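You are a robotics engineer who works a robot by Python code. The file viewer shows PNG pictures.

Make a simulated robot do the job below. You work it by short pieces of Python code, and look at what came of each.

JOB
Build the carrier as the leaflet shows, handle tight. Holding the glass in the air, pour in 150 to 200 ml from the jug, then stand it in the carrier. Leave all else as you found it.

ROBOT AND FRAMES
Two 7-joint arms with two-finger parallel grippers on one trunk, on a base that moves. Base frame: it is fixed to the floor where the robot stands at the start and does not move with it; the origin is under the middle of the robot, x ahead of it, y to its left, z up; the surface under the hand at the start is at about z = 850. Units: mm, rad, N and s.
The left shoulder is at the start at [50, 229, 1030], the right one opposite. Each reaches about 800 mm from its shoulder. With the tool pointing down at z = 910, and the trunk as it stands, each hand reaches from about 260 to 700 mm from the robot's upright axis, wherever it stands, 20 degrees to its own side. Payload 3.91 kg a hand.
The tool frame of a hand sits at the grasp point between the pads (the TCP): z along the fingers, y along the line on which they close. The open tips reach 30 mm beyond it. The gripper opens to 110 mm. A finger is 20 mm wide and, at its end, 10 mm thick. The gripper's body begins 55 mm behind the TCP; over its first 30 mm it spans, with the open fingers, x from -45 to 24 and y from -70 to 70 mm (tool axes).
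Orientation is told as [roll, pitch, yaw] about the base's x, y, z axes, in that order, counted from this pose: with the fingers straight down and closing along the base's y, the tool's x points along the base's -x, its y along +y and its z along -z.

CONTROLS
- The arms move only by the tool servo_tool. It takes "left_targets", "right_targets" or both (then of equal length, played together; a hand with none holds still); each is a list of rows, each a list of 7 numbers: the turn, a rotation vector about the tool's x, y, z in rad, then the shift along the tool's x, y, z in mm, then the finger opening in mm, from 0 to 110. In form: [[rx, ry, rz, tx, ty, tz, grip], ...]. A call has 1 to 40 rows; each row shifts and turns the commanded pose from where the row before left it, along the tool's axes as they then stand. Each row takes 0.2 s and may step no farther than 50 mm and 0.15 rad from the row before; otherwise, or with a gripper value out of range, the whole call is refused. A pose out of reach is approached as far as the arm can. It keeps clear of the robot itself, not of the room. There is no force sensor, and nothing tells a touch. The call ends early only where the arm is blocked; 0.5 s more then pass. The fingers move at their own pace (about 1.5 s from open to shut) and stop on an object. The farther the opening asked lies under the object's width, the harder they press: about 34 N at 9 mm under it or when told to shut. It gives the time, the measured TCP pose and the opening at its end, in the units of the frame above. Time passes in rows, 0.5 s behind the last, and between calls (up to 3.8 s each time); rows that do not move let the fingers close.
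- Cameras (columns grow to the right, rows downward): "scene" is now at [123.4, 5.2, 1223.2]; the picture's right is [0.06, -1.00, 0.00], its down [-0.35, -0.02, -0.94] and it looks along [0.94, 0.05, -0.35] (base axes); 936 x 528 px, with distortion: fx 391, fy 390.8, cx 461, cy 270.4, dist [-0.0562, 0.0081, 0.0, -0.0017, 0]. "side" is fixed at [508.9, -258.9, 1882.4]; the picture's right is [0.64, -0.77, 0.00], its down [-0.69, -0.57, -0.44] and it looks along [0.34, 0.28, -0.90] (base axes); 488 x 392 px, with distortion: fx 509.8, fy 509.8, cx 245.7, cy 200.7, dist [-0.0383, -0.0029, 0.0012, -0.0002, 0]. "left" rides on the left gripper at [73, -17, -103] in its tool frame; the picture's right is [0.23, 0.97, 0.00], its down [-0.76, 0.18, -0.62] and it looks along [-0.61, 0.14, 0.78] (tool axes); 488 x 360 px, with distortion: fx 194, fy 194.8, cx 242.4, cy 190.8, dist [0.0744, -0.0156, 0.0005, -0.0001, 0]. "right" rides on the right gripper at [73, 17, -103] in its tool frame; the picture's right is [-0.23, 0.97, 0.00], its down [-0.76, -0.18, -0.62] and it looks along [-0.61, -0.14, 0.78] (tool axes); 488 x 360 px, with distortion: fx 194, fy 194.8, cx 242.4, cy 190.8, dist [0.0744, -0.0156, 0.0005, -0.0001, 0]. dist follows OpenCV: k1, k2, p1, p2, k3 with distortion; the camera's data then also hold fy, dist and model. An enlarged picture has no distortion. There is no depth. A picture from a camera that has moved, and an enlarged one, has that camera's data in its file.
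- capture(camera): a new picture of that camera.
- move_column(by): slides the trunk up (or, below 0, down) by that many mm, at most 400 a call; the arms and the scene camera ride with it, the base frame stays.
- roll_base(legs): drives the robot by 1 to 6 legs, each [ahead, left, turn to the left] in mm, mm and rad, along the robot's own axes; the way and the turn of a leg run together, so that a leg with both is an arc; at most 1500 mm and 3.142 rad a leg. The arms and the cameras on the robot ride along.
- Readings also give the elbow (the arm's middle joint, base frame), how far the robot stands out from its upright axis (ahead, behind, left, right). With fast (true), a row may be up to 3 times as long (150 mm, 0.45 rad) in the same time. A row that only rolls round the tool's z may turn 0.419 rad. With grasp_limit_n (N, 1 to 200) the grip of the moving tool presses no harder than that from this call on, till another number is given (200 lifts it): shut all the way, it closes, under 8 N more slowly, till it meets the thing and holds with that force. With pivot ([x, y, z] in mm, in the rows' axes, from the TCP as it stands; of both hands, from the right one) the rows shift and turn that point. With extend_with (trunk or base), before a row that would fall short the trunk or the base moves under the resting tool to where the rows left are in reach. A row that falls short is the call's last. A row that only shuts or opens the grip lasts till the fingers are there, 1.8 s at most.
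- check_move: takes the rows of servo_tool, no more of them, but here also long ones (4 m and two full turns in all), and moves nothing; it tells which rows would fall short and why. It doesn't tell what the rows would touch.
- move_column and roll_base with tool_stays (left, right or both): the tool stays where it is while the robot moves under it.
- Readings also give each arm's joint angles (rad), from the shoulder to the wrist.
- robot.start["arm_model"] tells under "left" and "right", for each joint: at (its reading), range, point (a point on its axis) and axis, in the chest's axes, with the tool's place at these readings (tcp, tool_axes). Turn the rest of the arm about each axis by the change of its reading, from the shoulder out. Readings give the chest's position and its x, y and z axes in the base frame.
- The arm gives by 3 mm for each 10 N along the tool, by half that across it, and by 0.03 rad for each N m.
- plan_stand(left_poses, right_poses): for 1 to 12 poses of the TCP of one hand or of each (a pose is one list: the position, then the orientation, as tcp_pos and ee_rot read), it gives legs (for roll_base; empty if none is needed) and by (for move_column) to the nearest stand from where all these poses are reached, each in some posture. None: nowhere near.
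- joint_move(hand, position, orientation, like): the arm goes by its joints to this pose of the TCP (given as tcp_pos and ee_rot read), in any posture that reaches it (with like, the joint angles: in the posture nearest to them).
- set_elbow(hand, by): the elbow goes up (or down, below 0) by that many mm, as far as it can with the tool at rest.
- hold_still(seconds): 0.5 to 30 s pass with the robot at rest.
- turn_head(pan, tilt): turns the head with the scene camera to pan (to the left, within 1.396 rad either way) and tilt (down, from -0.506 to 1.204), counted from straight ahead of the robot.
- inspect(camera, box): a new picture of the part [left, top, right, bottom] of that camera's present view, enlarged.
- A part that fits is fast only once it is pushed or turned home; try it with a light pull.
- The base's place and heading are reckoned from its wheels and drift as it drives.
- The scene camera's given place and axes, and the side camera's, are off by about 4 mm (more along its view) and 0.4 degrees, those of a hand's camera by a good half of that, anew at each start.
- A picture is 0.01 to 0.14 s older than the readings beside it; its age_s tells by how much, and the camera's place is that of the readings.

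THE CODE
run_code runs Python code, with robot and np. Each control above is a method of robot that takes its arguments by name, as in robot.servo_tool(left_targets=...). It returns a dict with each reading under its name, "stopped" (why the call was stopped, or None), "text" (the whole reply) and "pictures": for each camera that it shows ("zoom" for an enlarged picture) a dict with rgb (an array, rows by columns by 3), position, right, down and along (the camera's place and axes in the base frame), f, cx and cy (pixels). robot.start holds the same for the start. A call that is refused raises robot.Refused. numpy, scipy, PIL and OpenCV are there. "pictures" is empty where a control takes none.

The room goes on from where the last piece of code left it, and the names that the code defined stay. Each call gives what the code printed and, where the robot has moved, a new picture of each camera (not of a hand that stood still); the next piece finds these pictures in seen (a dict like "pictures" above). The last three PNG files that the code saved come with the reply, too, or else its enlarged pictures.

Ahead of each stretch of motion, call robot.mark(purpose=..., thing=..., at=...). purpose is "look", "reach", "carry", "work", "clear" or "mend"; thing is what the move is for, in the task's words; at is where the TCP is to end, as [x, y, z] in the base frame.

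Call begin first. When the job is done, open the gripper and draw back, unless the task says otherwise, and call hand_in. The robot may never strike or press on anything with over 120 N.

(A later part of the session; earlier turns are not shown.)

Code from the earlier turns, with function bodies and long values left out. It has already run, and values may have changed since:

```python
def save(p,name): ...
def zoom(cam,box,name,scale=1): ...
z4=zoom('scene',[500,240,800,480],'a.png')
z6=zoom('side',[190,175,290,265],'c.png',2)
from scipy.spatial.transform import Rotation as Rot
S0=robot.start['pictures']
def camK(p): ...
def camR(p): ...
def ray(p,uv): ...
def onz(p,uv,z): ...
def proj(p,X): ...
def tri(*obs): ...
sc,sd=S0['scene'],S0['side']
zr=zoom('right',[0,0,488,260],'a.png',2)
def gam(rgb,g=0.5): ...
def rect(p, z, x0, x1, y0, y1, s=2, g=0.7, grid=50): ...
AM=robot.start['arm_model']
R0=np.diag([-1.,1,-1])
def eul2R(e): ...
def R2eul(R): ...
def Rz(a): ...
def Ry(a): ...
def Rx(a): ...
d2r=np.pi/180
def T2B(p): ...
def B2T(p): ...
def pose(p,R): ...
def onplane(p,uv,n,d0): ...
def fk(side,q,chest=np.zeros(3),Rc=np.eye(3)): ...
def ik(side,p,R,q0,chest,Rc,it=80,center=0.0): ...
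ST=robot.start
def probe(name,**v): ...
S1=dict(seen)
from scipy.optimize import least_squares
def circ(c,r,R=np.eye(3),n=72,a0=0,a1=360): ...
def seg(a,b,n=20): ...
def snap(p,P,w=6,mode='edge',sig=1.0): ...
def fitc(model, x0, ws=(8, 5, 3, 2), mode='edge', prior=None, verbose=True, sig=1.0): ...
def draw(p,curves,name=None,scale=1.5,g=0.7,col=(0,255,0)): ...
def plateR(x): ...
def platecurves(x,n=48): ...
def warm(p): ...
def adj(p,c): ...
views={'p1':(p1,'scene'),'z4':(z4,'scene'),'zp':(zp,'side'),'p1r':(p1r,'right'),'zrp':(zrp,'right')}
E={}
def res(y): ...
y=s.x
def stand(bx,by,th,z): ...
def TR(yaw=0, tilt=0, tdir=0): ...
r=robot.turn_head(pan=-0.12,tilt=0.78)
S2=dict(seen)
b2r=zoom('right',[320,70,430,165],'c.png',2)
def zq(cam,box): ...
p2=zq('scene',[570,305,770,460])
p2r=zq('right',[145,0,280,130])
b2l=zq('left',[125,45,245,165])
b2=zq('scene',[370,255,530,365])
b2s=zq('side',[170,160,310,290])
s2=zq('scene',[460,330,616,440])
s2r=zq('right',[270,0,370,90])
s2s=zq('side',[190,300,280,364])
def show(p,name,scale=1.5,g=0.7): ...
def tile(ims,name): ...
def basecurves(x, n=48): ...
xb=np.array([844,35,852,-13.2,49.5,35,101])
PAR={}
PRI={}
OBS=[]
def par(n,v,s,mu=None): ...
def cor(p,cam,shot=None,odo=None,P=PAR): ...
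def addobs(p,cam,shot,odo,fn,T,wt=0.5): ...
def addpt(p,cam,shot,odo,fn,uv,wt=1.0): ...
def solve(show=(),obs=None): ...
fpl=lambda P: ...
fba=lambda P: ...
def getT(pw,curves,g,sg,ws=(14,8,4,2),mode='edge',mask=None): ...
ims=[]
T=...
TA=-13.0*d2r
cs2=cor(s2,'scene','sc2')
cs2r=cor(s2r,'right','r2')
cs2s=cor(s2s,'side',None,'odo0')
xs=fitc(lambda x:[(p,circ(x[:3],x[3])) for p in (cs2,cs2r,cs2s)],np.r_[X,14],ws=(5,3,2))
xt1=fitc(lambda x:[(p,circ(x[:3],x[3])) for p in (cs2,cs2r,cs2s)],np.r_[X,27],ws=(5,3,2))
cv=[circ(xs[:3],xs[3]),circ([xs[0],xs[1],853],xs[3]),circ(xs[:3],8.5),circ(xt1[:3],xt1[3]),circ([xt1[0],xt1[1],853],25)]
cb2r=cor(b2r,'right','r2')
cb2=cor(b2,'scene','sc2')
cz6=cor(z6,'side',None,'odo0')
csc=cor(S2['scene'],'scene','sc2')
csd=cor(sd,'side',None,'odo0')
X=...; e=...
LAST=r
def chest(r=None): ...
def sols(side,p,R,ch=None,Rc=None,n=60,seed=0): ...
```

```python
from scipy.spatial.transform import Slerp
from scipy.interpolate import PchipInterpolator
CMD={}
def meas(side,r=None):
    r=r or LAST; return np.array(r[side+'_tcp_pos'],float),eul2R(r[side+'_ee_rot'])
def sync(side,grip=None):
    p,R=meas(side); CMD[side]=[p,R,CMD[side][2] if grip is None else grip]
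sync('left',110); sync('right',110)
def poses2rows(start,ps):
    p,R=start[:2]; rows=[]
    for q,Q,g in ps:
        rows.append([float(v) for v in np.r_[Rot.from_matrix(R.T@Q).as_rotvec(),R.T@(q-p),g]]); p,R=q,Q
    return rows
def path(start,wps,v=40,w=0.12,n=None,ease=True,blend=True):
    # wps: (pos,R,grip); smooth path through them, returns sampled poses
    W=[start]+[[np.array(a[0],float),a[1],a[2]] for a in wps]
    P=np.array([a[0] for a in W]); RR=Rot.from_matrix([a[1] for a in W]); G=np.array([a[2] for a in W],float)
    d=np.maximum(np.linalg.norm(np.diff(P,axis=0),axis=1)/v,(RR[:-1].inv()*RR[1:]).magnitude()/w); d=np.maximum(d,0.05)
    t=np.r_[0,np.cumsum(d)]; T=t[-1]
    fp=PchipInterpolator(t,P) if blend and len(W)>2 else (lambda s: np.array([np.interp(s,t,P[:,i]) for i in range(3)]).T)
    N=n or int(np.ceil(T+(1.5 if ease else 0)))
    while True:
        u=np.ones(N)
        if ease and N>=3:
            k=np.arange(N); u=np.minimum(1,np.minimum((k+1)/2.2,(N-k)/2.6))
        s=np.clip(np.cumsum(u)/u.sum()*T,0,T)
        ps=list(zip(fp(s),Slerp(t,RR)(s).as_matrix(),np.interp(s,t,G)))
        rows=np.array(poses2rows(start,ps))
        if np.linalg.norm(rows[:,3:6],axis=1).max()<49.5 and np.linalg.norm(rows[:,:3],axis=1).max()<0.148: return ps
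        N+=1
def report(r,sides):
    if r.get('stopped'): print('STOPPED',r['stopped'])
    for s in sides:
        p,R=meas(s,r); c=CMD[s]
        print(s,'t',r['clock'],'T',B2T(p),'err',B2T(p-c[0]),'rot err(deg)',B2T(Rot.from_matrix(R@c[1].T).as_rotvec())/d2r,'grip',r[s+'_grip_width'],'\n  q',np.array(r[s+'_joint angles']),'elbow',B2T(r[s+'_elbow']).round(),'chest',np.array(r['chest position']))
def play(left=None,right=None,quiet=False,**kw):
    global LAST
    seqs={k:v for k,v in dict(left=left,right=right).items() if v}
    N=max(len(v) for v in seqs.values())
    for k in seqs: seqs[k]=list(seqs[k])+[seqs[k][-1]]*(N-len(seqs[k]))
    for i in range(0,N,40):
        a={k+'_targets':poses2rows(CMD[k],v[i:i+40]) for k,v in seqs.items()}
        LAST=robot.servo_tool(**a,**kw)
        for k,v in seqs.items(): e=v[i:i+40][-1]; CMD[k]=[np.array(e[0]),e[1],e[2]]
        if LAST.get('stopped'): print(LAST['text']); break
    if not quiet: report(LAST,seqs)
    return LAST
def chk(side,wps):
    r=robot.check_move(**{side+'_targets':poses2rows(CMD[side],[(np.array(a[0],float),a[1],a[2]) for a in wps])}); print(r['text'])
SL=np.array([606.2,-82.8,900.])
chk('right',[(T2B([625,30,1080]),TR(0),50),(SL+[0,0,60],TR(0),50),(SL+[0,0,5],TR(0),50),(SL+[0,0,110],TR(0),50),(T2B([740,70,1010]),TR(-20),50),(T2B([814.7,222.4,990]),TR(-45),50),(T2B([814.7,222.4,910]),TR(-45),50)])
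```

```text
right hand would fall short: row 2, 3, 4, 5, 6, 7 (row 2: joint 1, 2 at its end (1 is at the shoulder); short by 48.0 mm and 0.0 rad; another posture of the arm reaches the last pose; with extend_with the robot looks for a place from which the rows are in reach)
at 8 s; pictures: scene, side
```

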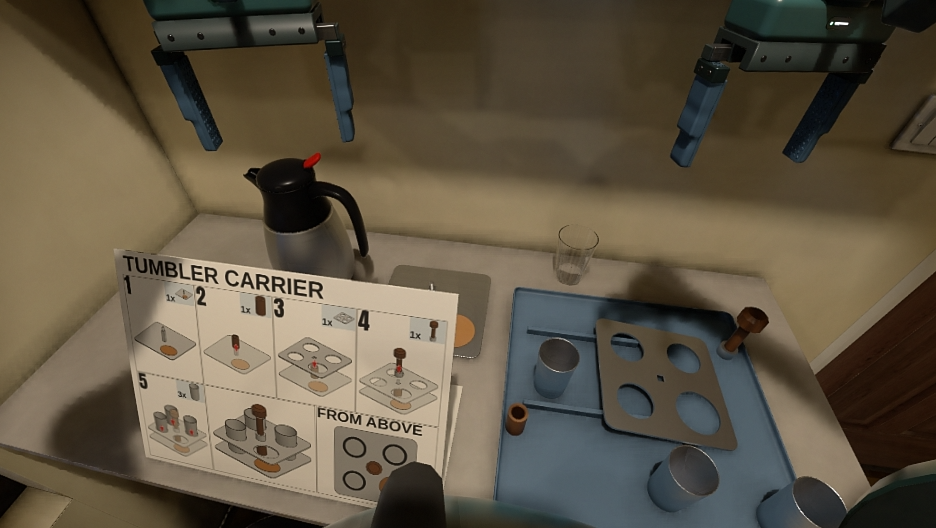

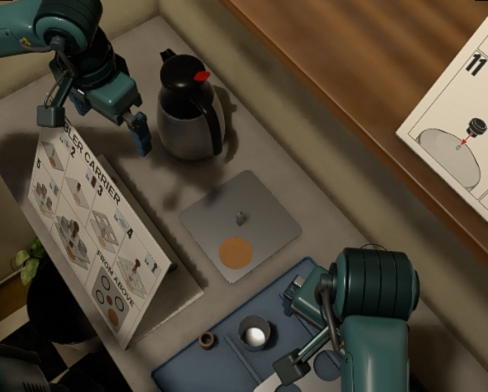

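```python
ch,Rc=chest(); q0=np.array(LAST['right_joint angles'])
for tgt in [[630,-10,1090],[650,-60,1120]]:
  for seed in [[1.3,0.7,-1.5,2.0,-1.7,1.6,-1.6],[1.0,0.9,-1.0,2.0,-1.7,1.6,-1.6],[1.7,0.8,-2.0,2.0,-1.5,1.4,-1.6]]:
    q1,e1,e2,pts=ik('right',T2B(tgt),TR(0),seed,ch,Rc); print(tgt,q1,round(e1,1),'elbow',B2T(pts[3]).round())
    print('   ',[ (B2T(fk('right',q0+(q1-q0)*s,ch,Rc)[0]).round().tolist()) for s in np.linspace(0,1,7)])
```

```text
[630, -10, 1090] [ 1.46  0.95 -1.36  2.23 -1.55  1.7  -1.58] 0.0 elbow [ 608. -307. 1240.]
    [[713.0, -104.0, 1274.0], [701.0, -199.0, 1250.0], [682.0, -233.0, 1194.0], [671.0, -206.0, 1137.0], [662.0, -140.0, 1101.0], [648.0, -66.0, 1089.0], [630.0, -10.0, 1090.0]]
[630, -10, 1090] [ 1.17  0.88 -1.03  2.23 -1.64  1.9  -1.58] 0.0 elbow [ 607. -294. 1185.]
    [[713.0, -104.0, 1274.0], [700.0, -195.0, 1247.0], [680.0, -232.0, 1193.0], [666.0, -213.0, 1135.0], [657.0, -155.0, 1097.0], [647.0, -80.0, 1083.0], [630.0, -10.0, 1090.0]]
[630, -10, 1090] [ 1.91  0.94 -1.87  2.23 -1.43  1.43 -1.6 ] 0.0 elbow [ 602. -307. 1319.]
    [[713.0, -104.0, 1274.0], [703.0, -205.0, 1251.0], [687.0, -231.0, 1190.0], [678.0, -184.0, 1134.0], [667.0, -101.0, 1105.0], [644.0, -32.0, 1095.0], [630.0, -10.0, 1090.0]]
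[650, -60, 1120] [ 1.51  1.11 -1.31  2.21 -1.47  1.75 -1.75] 0.1 elbow [ 577. -346. 1254.]
    [[713.0, -104.0, 1274.0], [700.0, -196.0, 1260.0], [680.0, -237.0, 1216.0], [669.0, -225.0, 1165.0], [664.0, -174.0, 1130.0], [658.0, -112.0, 1117.0], [650.0, -60.0, 1120.0]]
[650, -60, 1120] [ 1.2   1.04 -0.94  2.21 -1.55  1.92 -1.74] 0.0 elbow [ 582. -334. 1207.]
    [[713.0, -104.0, 1274.0], [699.0, -191.0, 1257.0], [679.0, -232.0, 1215.0], [666.0, -226.0, 1167.0], [661.0, -183.0, 1131.0], [657.0, -122.0, 1116.0], [650.0, -60.0, 1120.0]]
[650, -60, 1120] [ 2.    1.11 -1.87  2.21 -1.37  1.53 -1.79] 0.0 elbow [ 567. -349. 1318.]
    [[713.0, -104.0, 1274.0], [700.0, -207.0, 1261.0], [681.0, -243.0, 1210.0], [673.0, -213.0, 1157.0], [668.0, -146.0, 1127.0], [657.0, -84.0, 1118.0], [650.0, -60.0, 1120.0]]
at 8 s; pictures: none, as the robot has not moved
```

```python
robot.mark(purpose='reach',thing='sleeve',at=(SL+[0,0,5]).tolist())
p=T2B([630,-10,1090]); R=TR(0)
LAST=robot.joint_move(hand='right',position=p.tolist(),orientation=R2eul(R).tolist(),like=[1.46,0.95,-1.36,2.23,-1.55,1.7,-1.58])
CMD['right']=[p,R,110]; report(LAST,['right'])
if not LAST.get('stopped') and np.linalg.norm(meas('right')[0]-p)<6:
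    chk('right',[(SL+[0,0,60],TR(0),50),(SL+[0,0,5],TR(0),50),(SL+[0,0,110],TR(0),50),(T2B([740,70,1010]),TR(-20),50),(T2B([814.7,222.4,990]),TR(-45),50),(T2B([814.7,222.4,910]),TR(-45),50)])
    play(right=path(CMD['right'],[(T2B([613,40,1030]),TR(0),55),(SL+[0,0,55],TR(0),50)],v=35))
```

```text
right t 12.2 T [ 630.42   -9.63 1090.8 ] err [0.42 0.37 0.8 ] rot err(deg) [0.06 0.   0.11] grip 110.0 
  q [ 1.45  0.95 -1.34  2.23 -1.55  1.72 -1.58] elbow [ 610. -307. 1236.] chest [ 251.4   18.1 1255.9]
every row is in reach
right t 13.8 T [608.34  55.37 954.2 ] err [-0.95 -0.32 -0.8 ] rot err(deg) [ 0.06 -0.11  0.05] grip 50.7 
  q [ 1.2   0.7  -1.56  2.11 -1.93  1.52 -1.44] elbow [ 626. -243. 1163.] chest [ 251.4   18.  1256.2]
at 14 s; pictures: scene, right, side
```

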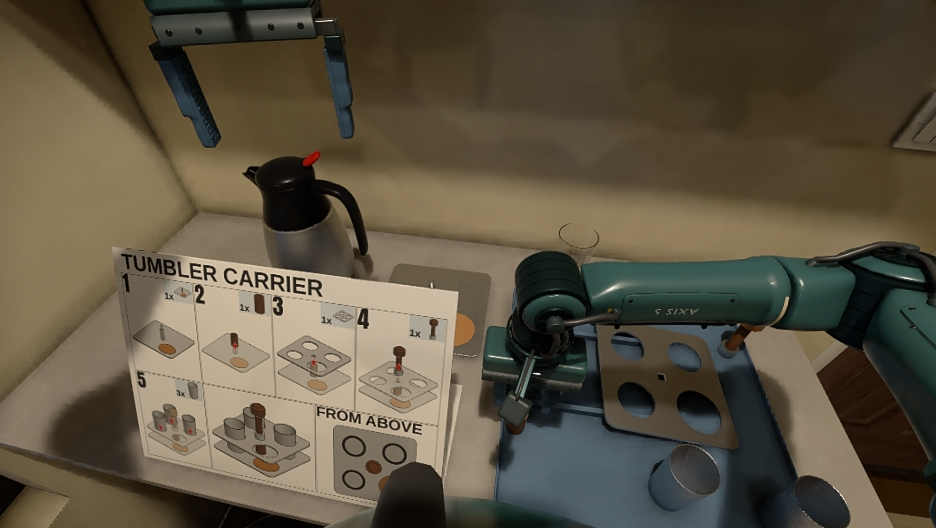

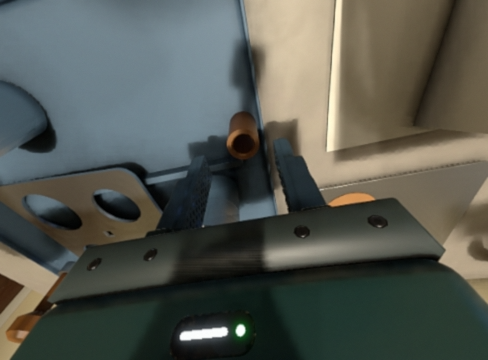

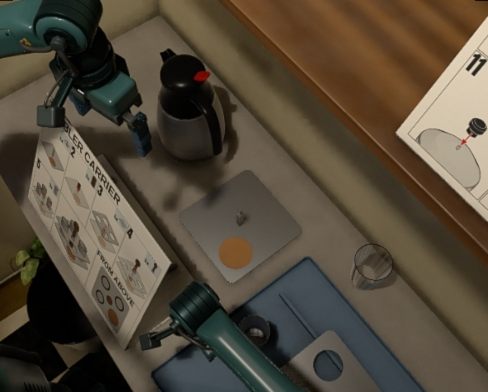

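```python
LAST=robot.capture(camera='right'); print(LAST.keys())
h1=zq('right',[185,100,305,190]); c=cor(h1,'right')
p,R=meas('right'); g=LAST['right_grip_width']
print('cam in tool',R.T@(h1['position']-p))
fing=[p+np.array([[x,s*g/2,z] for x in(-10,10) for z in np.linspace(0,30,7)])@R.T for s in(-1,1)]
xs2=fitc(lambda x:[(c,circ([x[0],x[1],x[2]],14)),(c,circ([x[0],x[1],x[2]-47],14,a0=110,a1=230,n=24))],SL,ws=(8,4,2)); print(xs2)
draw(c,[circ(xs2,14),circ(xs2-[0,0,47],14)]+fing,'a.png',2.5)
```

```text
dict_keys(['stopped', 'text', 'taken', 'pictures'])
Traceback (most recent call last):
  File "code26", line 4, in <module>
    p,R=meas('right'); g=LAST['right_grip_width']
        ~~~~^^^^^^^^^
  File "code23", line 6, in meas
    r=r or LAST; return np.array(r[side+'_tcp_pos'],float),eul2R(r[side+'_ee_rot'])
                                 ~^^^^^^^^^^^^^^^^^
KeyError: 'right_tcp_pos'
at 14 s; pictures: 071_zoom.png
```

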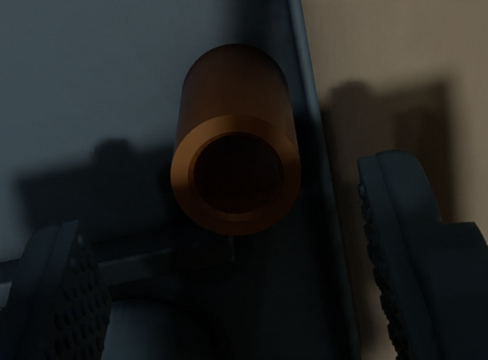

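```python
MNT={}
for s in ['left','right']:
    p,R=meas(s,ST); MNT[s]=(R.T@(S0[s]['position']-p),R.T@camR(S0[s])); print(s,MNT[s])
def toolof(pic,s):
    R=camR(pic)@MNT[s][1].T; return pic['position']-R@MNT[s][0],R
p,R=toolof(h1,'right'); g=50.7; print(B2T(p))
fing=[p+np.array([[x,s*g/2,z] for x in(-10,10) for z in np.linspace(0,30,7)])@R.T for s in(-1,1)]
xs2=fitc(lambda x:[(c,circ([x[0],x[1],x[2]],14)),(c,circ([x[0],x[1],x[2]-47],14,a0=110,a1=230,n=24))],SL,ws=(8,4,2),prior=lambda x:[(x[2]-900)/0.5]); print(xs2)
draw(c,[circ(xs2,14),circ(xs2-[0,0,47],14)]+fing,'a.png',2.5,0.5)
```

```text
left (array([  73.72,  -18.52, -103.22]), array([[ 0.23, -0.76, -0.61],
       [ 0.97,  0.18,  0.14],
       [ 0.  , -0.62,  0.78]]))
right (array([  73.26,   17.85, -101.6 ]), array([[-0.23, -0.76, -0.61],
       [ 0.97, -0.18, -0.14],
       [ 0.  , -0.62,  0.78]]))
[609.56  53.99 955.32]
n 95 med 0.3
[605.89 -83.97 900.56]
at 14 s; pictures: a.png
```

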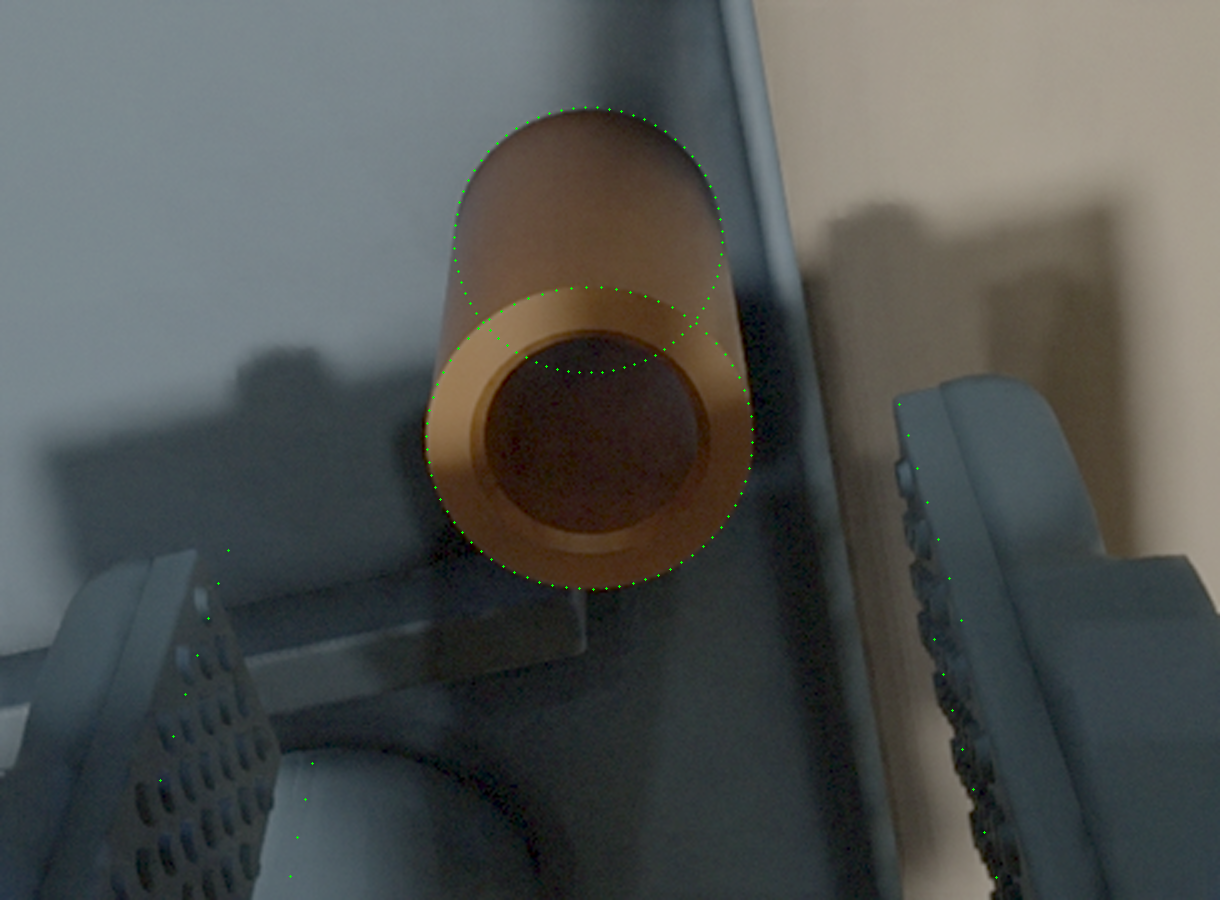

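```python
LOG=[]
def logm(r):
    for s in ['left','right']:
        if s in r.get('pictures',{}) and s+'_tcp_pos' in r:
            p,R=meas(s,r); pic=r['pictures'][s]; LOG.append((s,R.T@(pic['position']-p),R.T@camR(pic)))
logm(ST); logm(r)
for l in LOG: print(l[0],l[1],Rot.from_matrix(l[2]).as_rotvec()/d2r)
for s,sg in [('left',-1),('right',1)]:
    Rm=Rot.from_matrix([l[2] for l in LOG if l[0]==s]).mean().as_matrix(); MNT[s]=(np.array([73,17*sg,-103.]),Rm)
    print(np.array2string(Rm.T,precision=4))
hA=zq('right',[150,140,232,222]); hB=zq('right',[250,120,332,202])
tile([draw(hA,[],scale=1.8,g=0.45),draw(hB,[],scale=1.8,g=0.45)],'a.png')
hC=zq('right',[60,200,190,300]); hD=zq('right',[280,190,410,290])
tile([draw(hC,[],scale=1.8,g=0.45),draw(hD,[],scale=1.8,g=0.45)],'b.png')
tile([draw(zr,[],scale=2,g=0.45)],'c.png')
```

```text
left [  73.72  -18.52 -103.22] [-32.54 -25.93  73.63]
right [  73.26   17.85 -101.6 ] [-27.33 -34.72  98.8 ]
[[ 0.2286  0.9735  0.0019]
 [-0.7599  0.1797 -0.6247]
 [-0.6085  0.1414  0.7809]]
[[-0.2291  0.9734  0.002 ]
 [-0.7607 -0.1777 -0.6243]
 [-0.6073 -0.1446  0.7812]]
at 14 s; pictures: a.png, b.png, c.png
```

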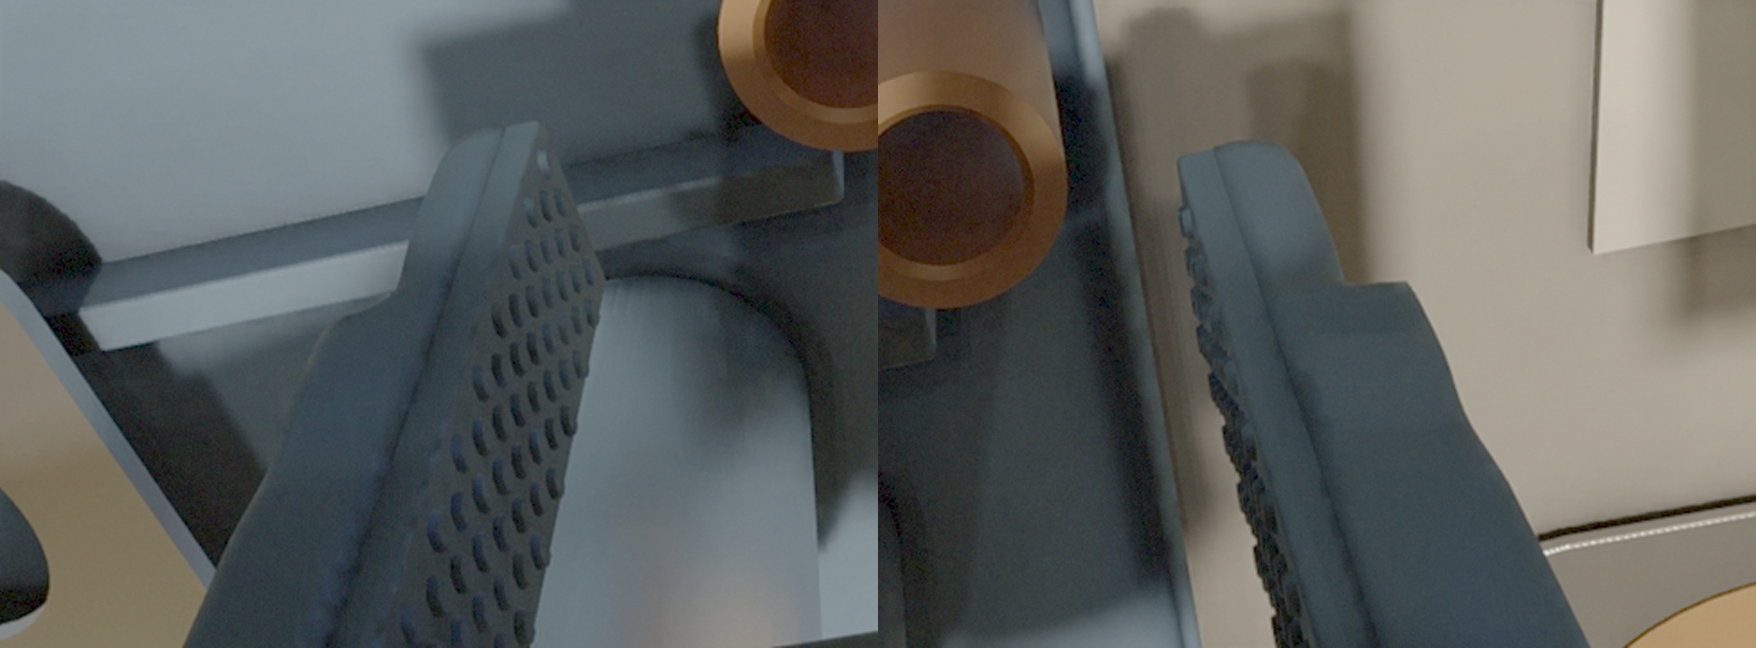

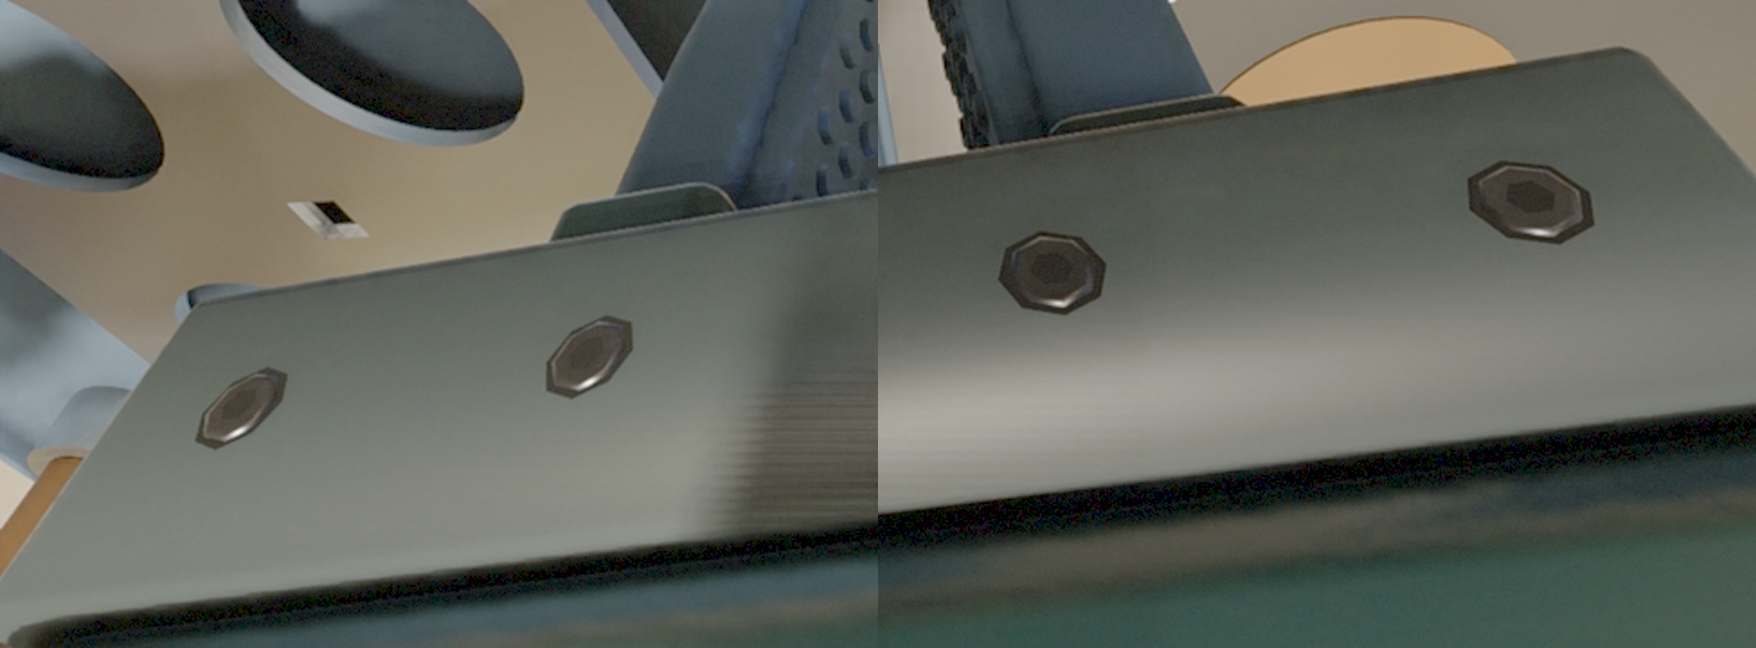

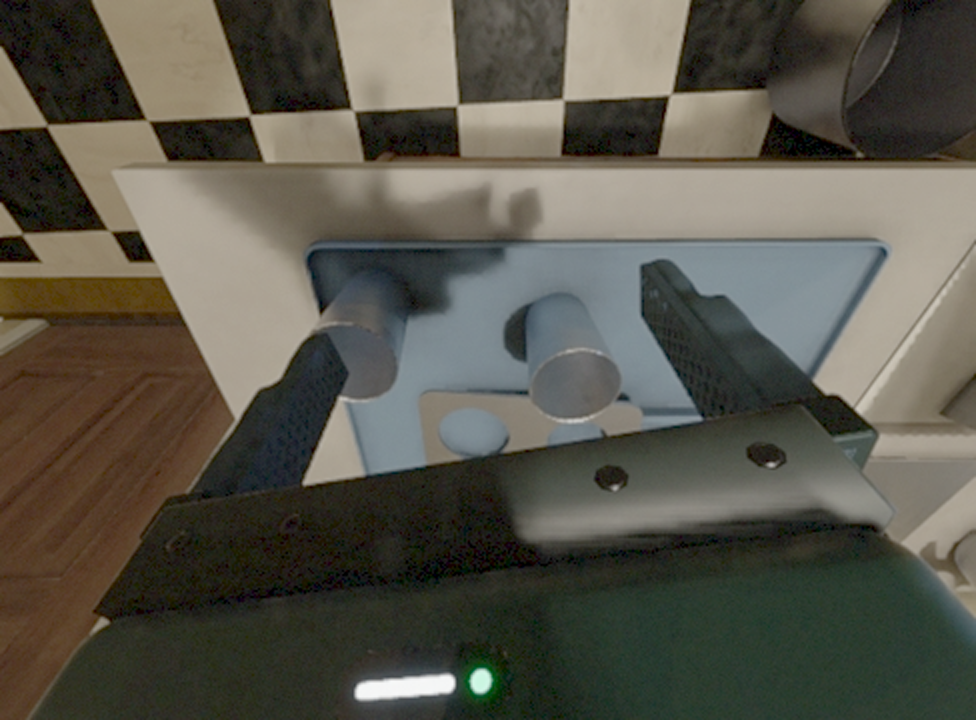

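```python
for s,sg in [('left',-1),('right',1)]:
    M=np.array([[-0.2288*sg,0.9735,0],[-0.7603,-0.1787*sg,-0.6245],[-0.6079,-0.143*sg,0.781]]).T; U,_,Vt=np.linalg.svd(M); MNT[s]=(np.array([73,17*sg,-103.]),U@Vt)
par('fing',[10,30,0],[1,0.6,1.5]); par('screw',[20,-62,28,52],[10,10,10,10])
def px(u,s,off=0): return ((np.array(u,float)-[off,0])+.5)/s-.5
def toolpt(pic,side,fn,uv,wt=0.7):
    p,R=toolof(pic,side); addpt(pic,side,None,None,lambda P:p+R@np.array(fn(P)),uv,wt)
tip=lambda sx,sy,g:(lambda P:[sx*P['fing'][0],sy*(g/2+P['fing'][2]),P['fing'][1]])
toolpt(hA,'right',tip(1,-1,50.3),px((539,120),1.8)); toolpt(hA,'right',tip(-1,-1,50.3),px((605,281),1.8)); toolpt(hB,'right',tip(1,1,50.3),px((1178,156),1.8,878))
toolpt(b2r,'right',tip(1,1,110),px((61,447),2),0.5)
scr=lambda i,sy:(lambda P:[P['screw'][0],sy*P['screw'][i],P['screw'][1]])
toolpt(hC,'right',scr(3,-1),px((240,407),1.8)); toolpt(hC,'right',scr(2,-1),px((588,355),1.8)); toolpt(hD,'right',scr(2,1),px((1052,270),1.8,878)); toolpt(hD,'right',scr(3,1),px((1531,199),1.8,878))
par('sleeve',[606,-83,900,14,47],[10,10,10,1,1.5])
def slc(P):
    x=P['sleeve']; return [circ(x[:3],x[3])]
def slc2(P):
    x=P['sleeve']; return [circ(x[:3],x[3]),circ([x[0],x[1],x[2]-x[4]],x[3],a0=110,a1=230,n=24)]
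for pic,cam,shot,odo,cp in [(s2,'scene','sc2',None,cs2),(s2r,'right','r2',None,cs2r),(s2s,'side',None,'odo0',cs2s)]:
    x,T=getT(cp,lambda x:[circ(x[:3],x[3])],xs,[5,5,.5,.5],ws=(4,2)); addobs(pic,cam,shot,odo,slc,T,0.3)
addobs(h1,'right','r3',None,slc2,[snap(c,cc,2) for cc in slc2({'sleeve':np.r_[xs2,14,47]})],0.3)
solve(['scene','side','left','right','odo0','plate','base','sleeve','fing','screw','r3'])
```

```text
n 74 med 0.08
n 75 med 0.02
n 74 med 0.21
cost 47.2 n 2115
scene [-0.93 -3.62  1.57  0.3   0.33 -0.08] +- [1.24 1.4  1.2  0.11 0.12 0.1 ]
side [-0.55 -0.26  6.3   0.05 -0.02 -0.09] +- [2.34 2.24 1.43 0.12 0.14 0.13]
left [ 1.57 -0.85 -1.3   0.11  0.14  0.19] +- [1.34 1.38 1.75 0.14 0.15 0.16]
right [ 1.57 -0.71 -1.37 -0.31 -0.06  0.07] +- [0.3  0.44 1.05 0.09 0.1  0.09]
odo0 [ 0.49 -1.29 -0.09] +- [0.96 0.78 0.11]
plate [ 660.28 -324.54  869.72  -13.02    6.68    0.03   48.96   28.66   34.31   48.89  100.  ] +- [0.81 0.61 1.11 0.13 0.15 0.14 0.1  0.07 0.11 0.12 0.12]
base [843.79  34.42 855.97 -13.01  48.88  36.    99.95] +- [0.87 0.7  1.16 0.15 0.19 0.14 0.13]
sleeve [606.04 -81.61 900.62  14.01  46.17] +- [0.69 0.48 1.09 0.08 0.83]
fing [ 9.79 30.07  1.4 ] +- [0.21 0.57 0.26]
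screw [ 23.21 -64.3   25.69  46.81] +- [0.62 0.86 0.35 0.62]
r3 [ 0.21 -0.16 -0.04  0.01  0.01  0.  ] +- [0.36 0.37 0.39 0.06 0.06 0.06]
at 14 s; pictures: none, as the robot has not moved
```

```python
_play=play
def play(**kw):
    r=_play(**kw); logm(r); return r
def tp(side,r=None):
    r=r or LAST; return toolof(r['pictures'][side],side)
def hold(side,g=None,n=1):
    c=CMD[side]; return [(c[0],c[1],c[2] if g is None else g)]*n
SL=PAR['sleeve'][:3].copy(); G=np.array([SL[0],SL[1],905.])
ps=path(CMD['right'],[(G+[0,0,30],TR(0),44),(G,TR(0),40)],v=22)
ps+= [(G,TR(0),0)]
play(right=ps,grasp_limit_n=14); print(B2T(tp('right')[0]),B2T(G))
h2=zq('right',[185,110,305,200]); show(h2,'a.png',2,0.5)
```

```text
right t 16.1 T [609.45  56.75 905.3 ] err [ 0.59 -0.06  0.3 ] rot err(deg) [ 0.06 -0.11  0.11] grip 27.5 
  q [ 1.11  0.68 -1.62  2.03 -2.04  1.44 -1.47] elbow [ 622. -240. 1143.] chest [ 251.4   18.  1256.1]
Traceback (most recent call last):
  File "code30", line 12, in <module>
    play(right=ps,grasp_limit_n=14); print(B2T(tp('right')[0]),B2T(G))
                                               ~~^^^^^^^^^
  File "code30", line 6, in tp
    r=r or LAST; return toolof(r['pictures'][side],side)
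                               ~~~~~~~~~~~~~^^^^^^
KeyError: 'right'
at 16 s; pictures: scene, right, side
```

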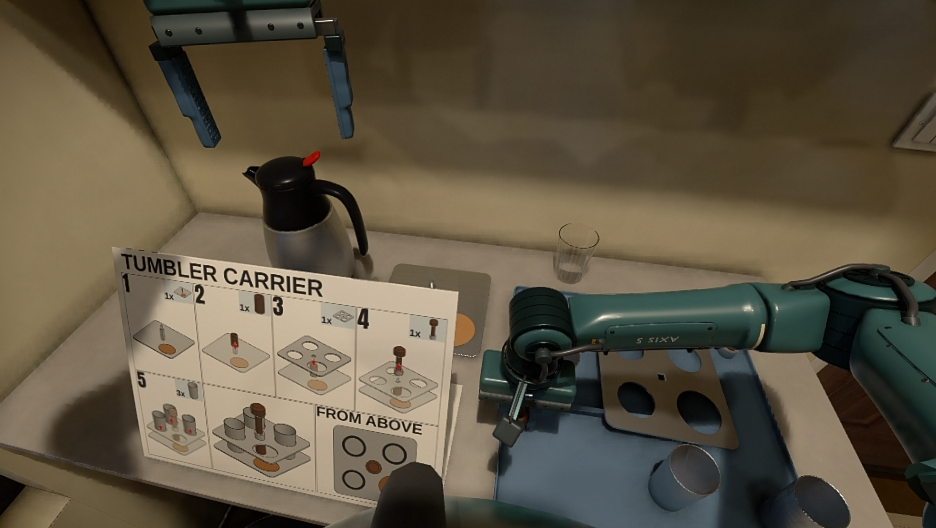

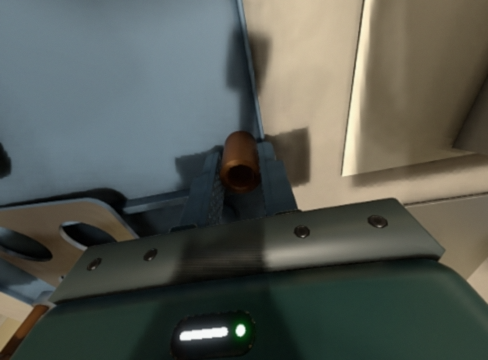

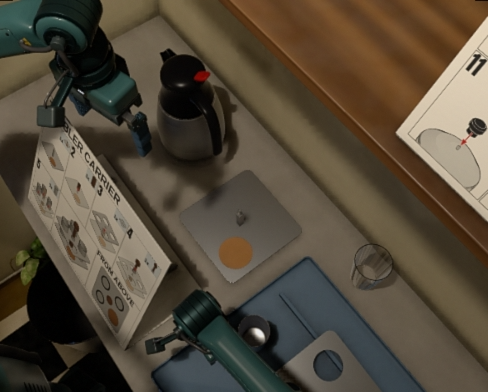

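```python
print(LAST['pictures'].keys())
def tp(side): return toolof(robot.capture(camera=side)['pictures'][side],side)
print(B2T(tp('right')[0]),B2T(G))
h2=zq('right',[185,110,305,200])
POST=np.r_[PAR['base'][:2],0]
robot.mark(purpose='carry',thing='sleeve',at=(POST+[0,0,908]).tolist())
play(right=path(CMD['right'],[(T2B([609,54,960]),TR(0),0),(T2B([625,48,1010]),TR(0),0),(T2B([745,62,1018]),TR(0),0),(T2B([800,150,1008]),TR(0),0),(POST+[0,0,988],TR(0),0)],v=42))
h3=zq('right',[185,100,305,190]); h3w=zq('right',[110,20,370,212])
tile([draw(h2,[],scale=1.8,g=0.5),draw(cor(h3,'right'),[circ(POST+[0,0,920],4)],scale=1.8,g=0.5)],'a.png')
draw(cor(h3w,'right'),basecurves(PAR['base']),'b.png',2,0.5);
```

```text
dict_keys([])
[609.46  57.74 903.81] [608.86  56.81 905.  ]
right t 18.9 T [817.7  223.88 987.2 ] err [ 3.28  0.53 -0.8 ] rot err(deg) [-0.06 -0.    0.05] grip 27.4 
  q [ 1.39 -0.04 -1.46  0.67 -1.77  1.5  -2.15] elbow [ 638.  -15. 1205.] chest [ 251.4   18.3 1256.1]
at 19 s; pictures: scene, right, side, a.png, b.png
```

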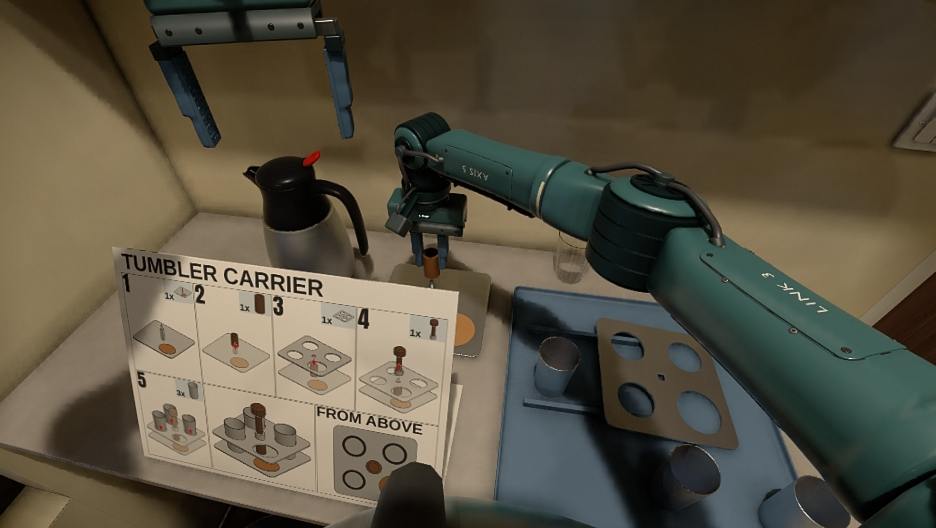

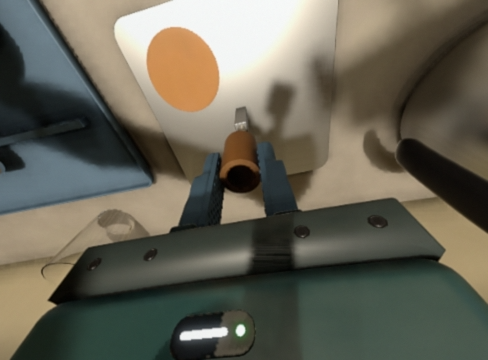

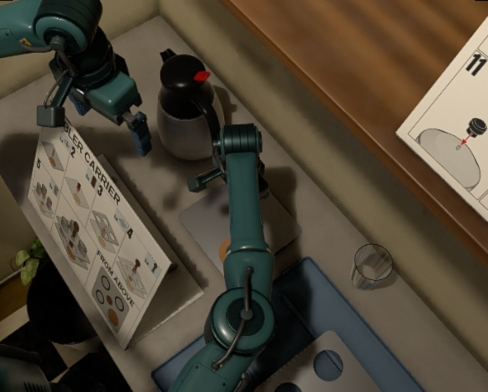

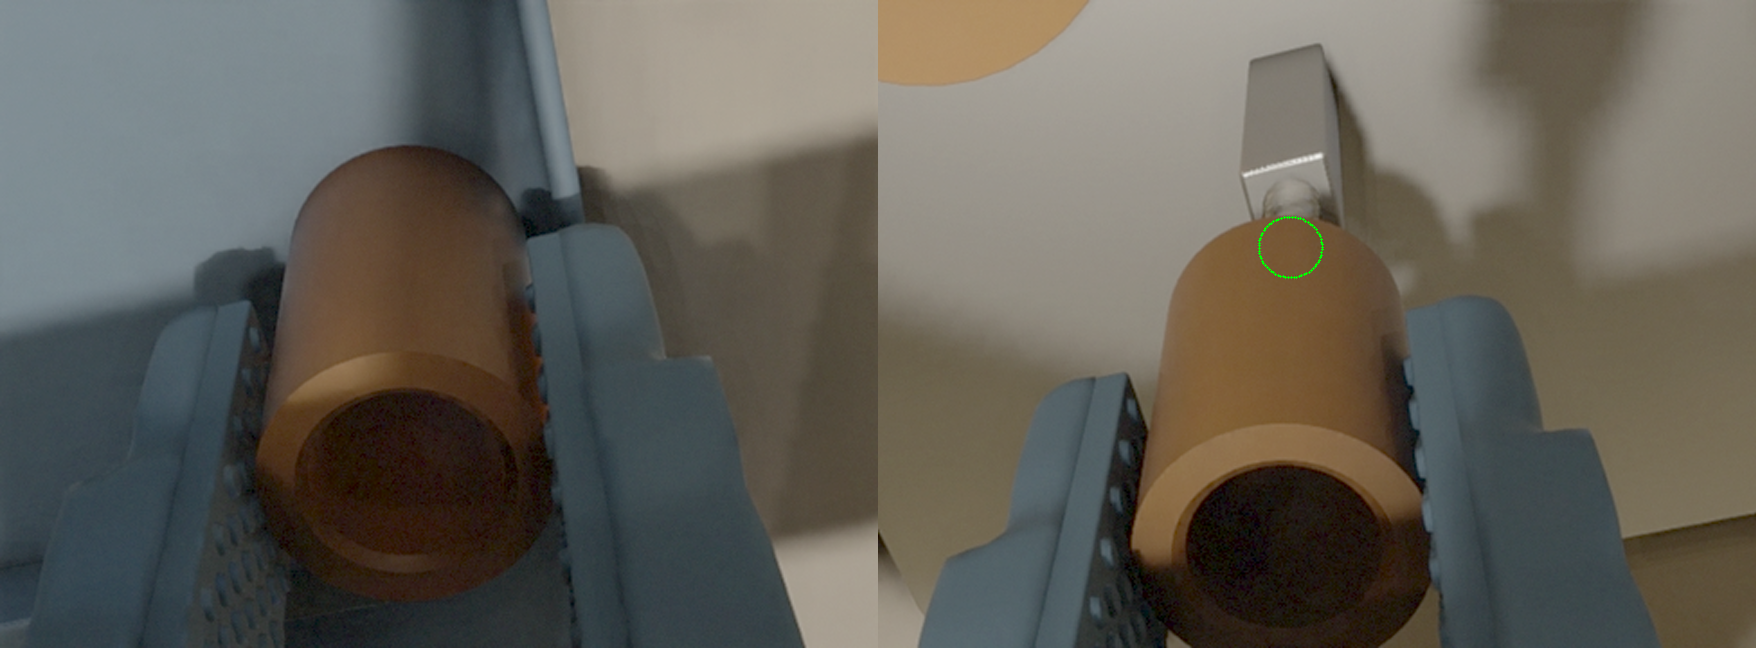

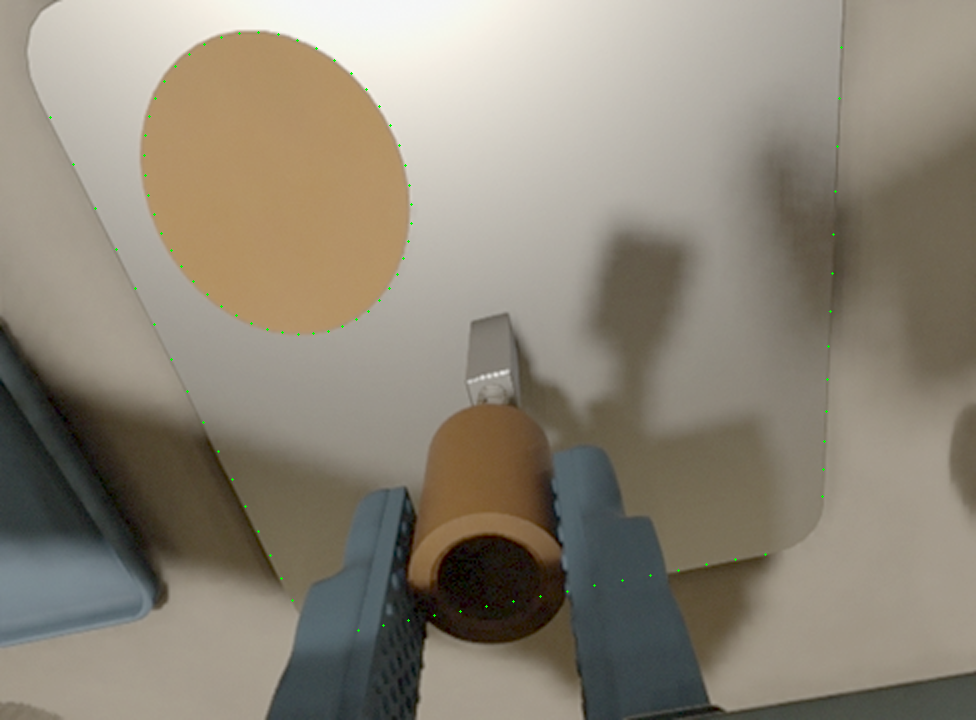

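```python
h3=zq('right',[185,110,305,200]); h3w=zq('right',[110,0,370,192]); c=cor(h3,'right'); cw=cor(h3w,'right')
p,R=toolof(h3,'right'); print('tool',B2T(p),B2T(CMD['right'][0]))
def insl(x):
    Rs=R0.T*0+Rz(TA)@Rx(x[3]*d2r)@Ry(x[4]*d2r); top=np.array(x[:3]); return [circ(top,14,Rs),circ(top-Rs[:,2]*46.2,14,Rs,a0=100,a1=235,n=30)]
g=np.r_[p-[0,0,3.5],0,0]
xs3=fitc(lambda x:[(c,cc) for cc in insl(x)],g,ws=(8,4,2),prior=lambda x:np.r_[(x[2]-g[2])/1,x[3:]/1]); print('sleeve top',B2T(xs3[:3]),xs3[3:],'in tool',R.T@(xs3[:3]-p))
bot=insl(xs3)[1]; botc=xs3[:3]-(Rz(TA)@Rx(xs3[3]*d2r)@Ry(xs3[4]*d2r))[:,2]*46.2; print('bottom',B2T(botc))
xb3,T=getT(cw,basecurves,PAR['base'],[5,5,5,2,.05,.05,.05],ws=(5,3,2),mask=lambda u:(u[:,0]<135)|(u[:,0]>330)|(u[:,1]<230)); print('base',B2T(xb3[:3]),xb3[3:])
addobs(h3w,'right','r4',None,fba,T)
def postc(x,w=5.5,h=50.3):
    Rb=Rz(x[3]*d2r); c0=np.array(x[:3]); C=[]
    for k in range(4):
        Rk=Rb@Rz(k*np.pi/2); C+= [seg(c0+Rk@[w,w,0],c0+Rk@[w,w,h],12),seg(c0+Rk@[w,w,h],c0+Rk@[w,-w,h],6),seg(c0+Rk@[w,w,0],c0+Rk@[w,-w,0],6)]
    return C
k3=zq('scene',[352,225,508,313]); ck=cor(k3,'scene')
draw(c,insl(xs3),'a.png',2,0.5); draw(cw,basecurves(xb3)+postc(xb3),'b.png',2.5); draw(ck,insl(xs3)+postc(xb3)+[circ(xb3[:3]+[0,0,64],4)],'c.png',1.5);
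```

```text
tool [817.54 222.54 988.66] [814.42 223.35 988.  ]
n 97 med 0.18
sleeve top [816.76 222.62 984.52] [-0.24 -0.06] in tool [0.77 0.09 4.14]
bottom [816.81 222.43 938.32]
n 93 med 0.2
base [814.42 223.41 857.24] [-12.99  49.3   36.02  99.95]
at 19 s; pictures: a.png, b.png, c.png
```

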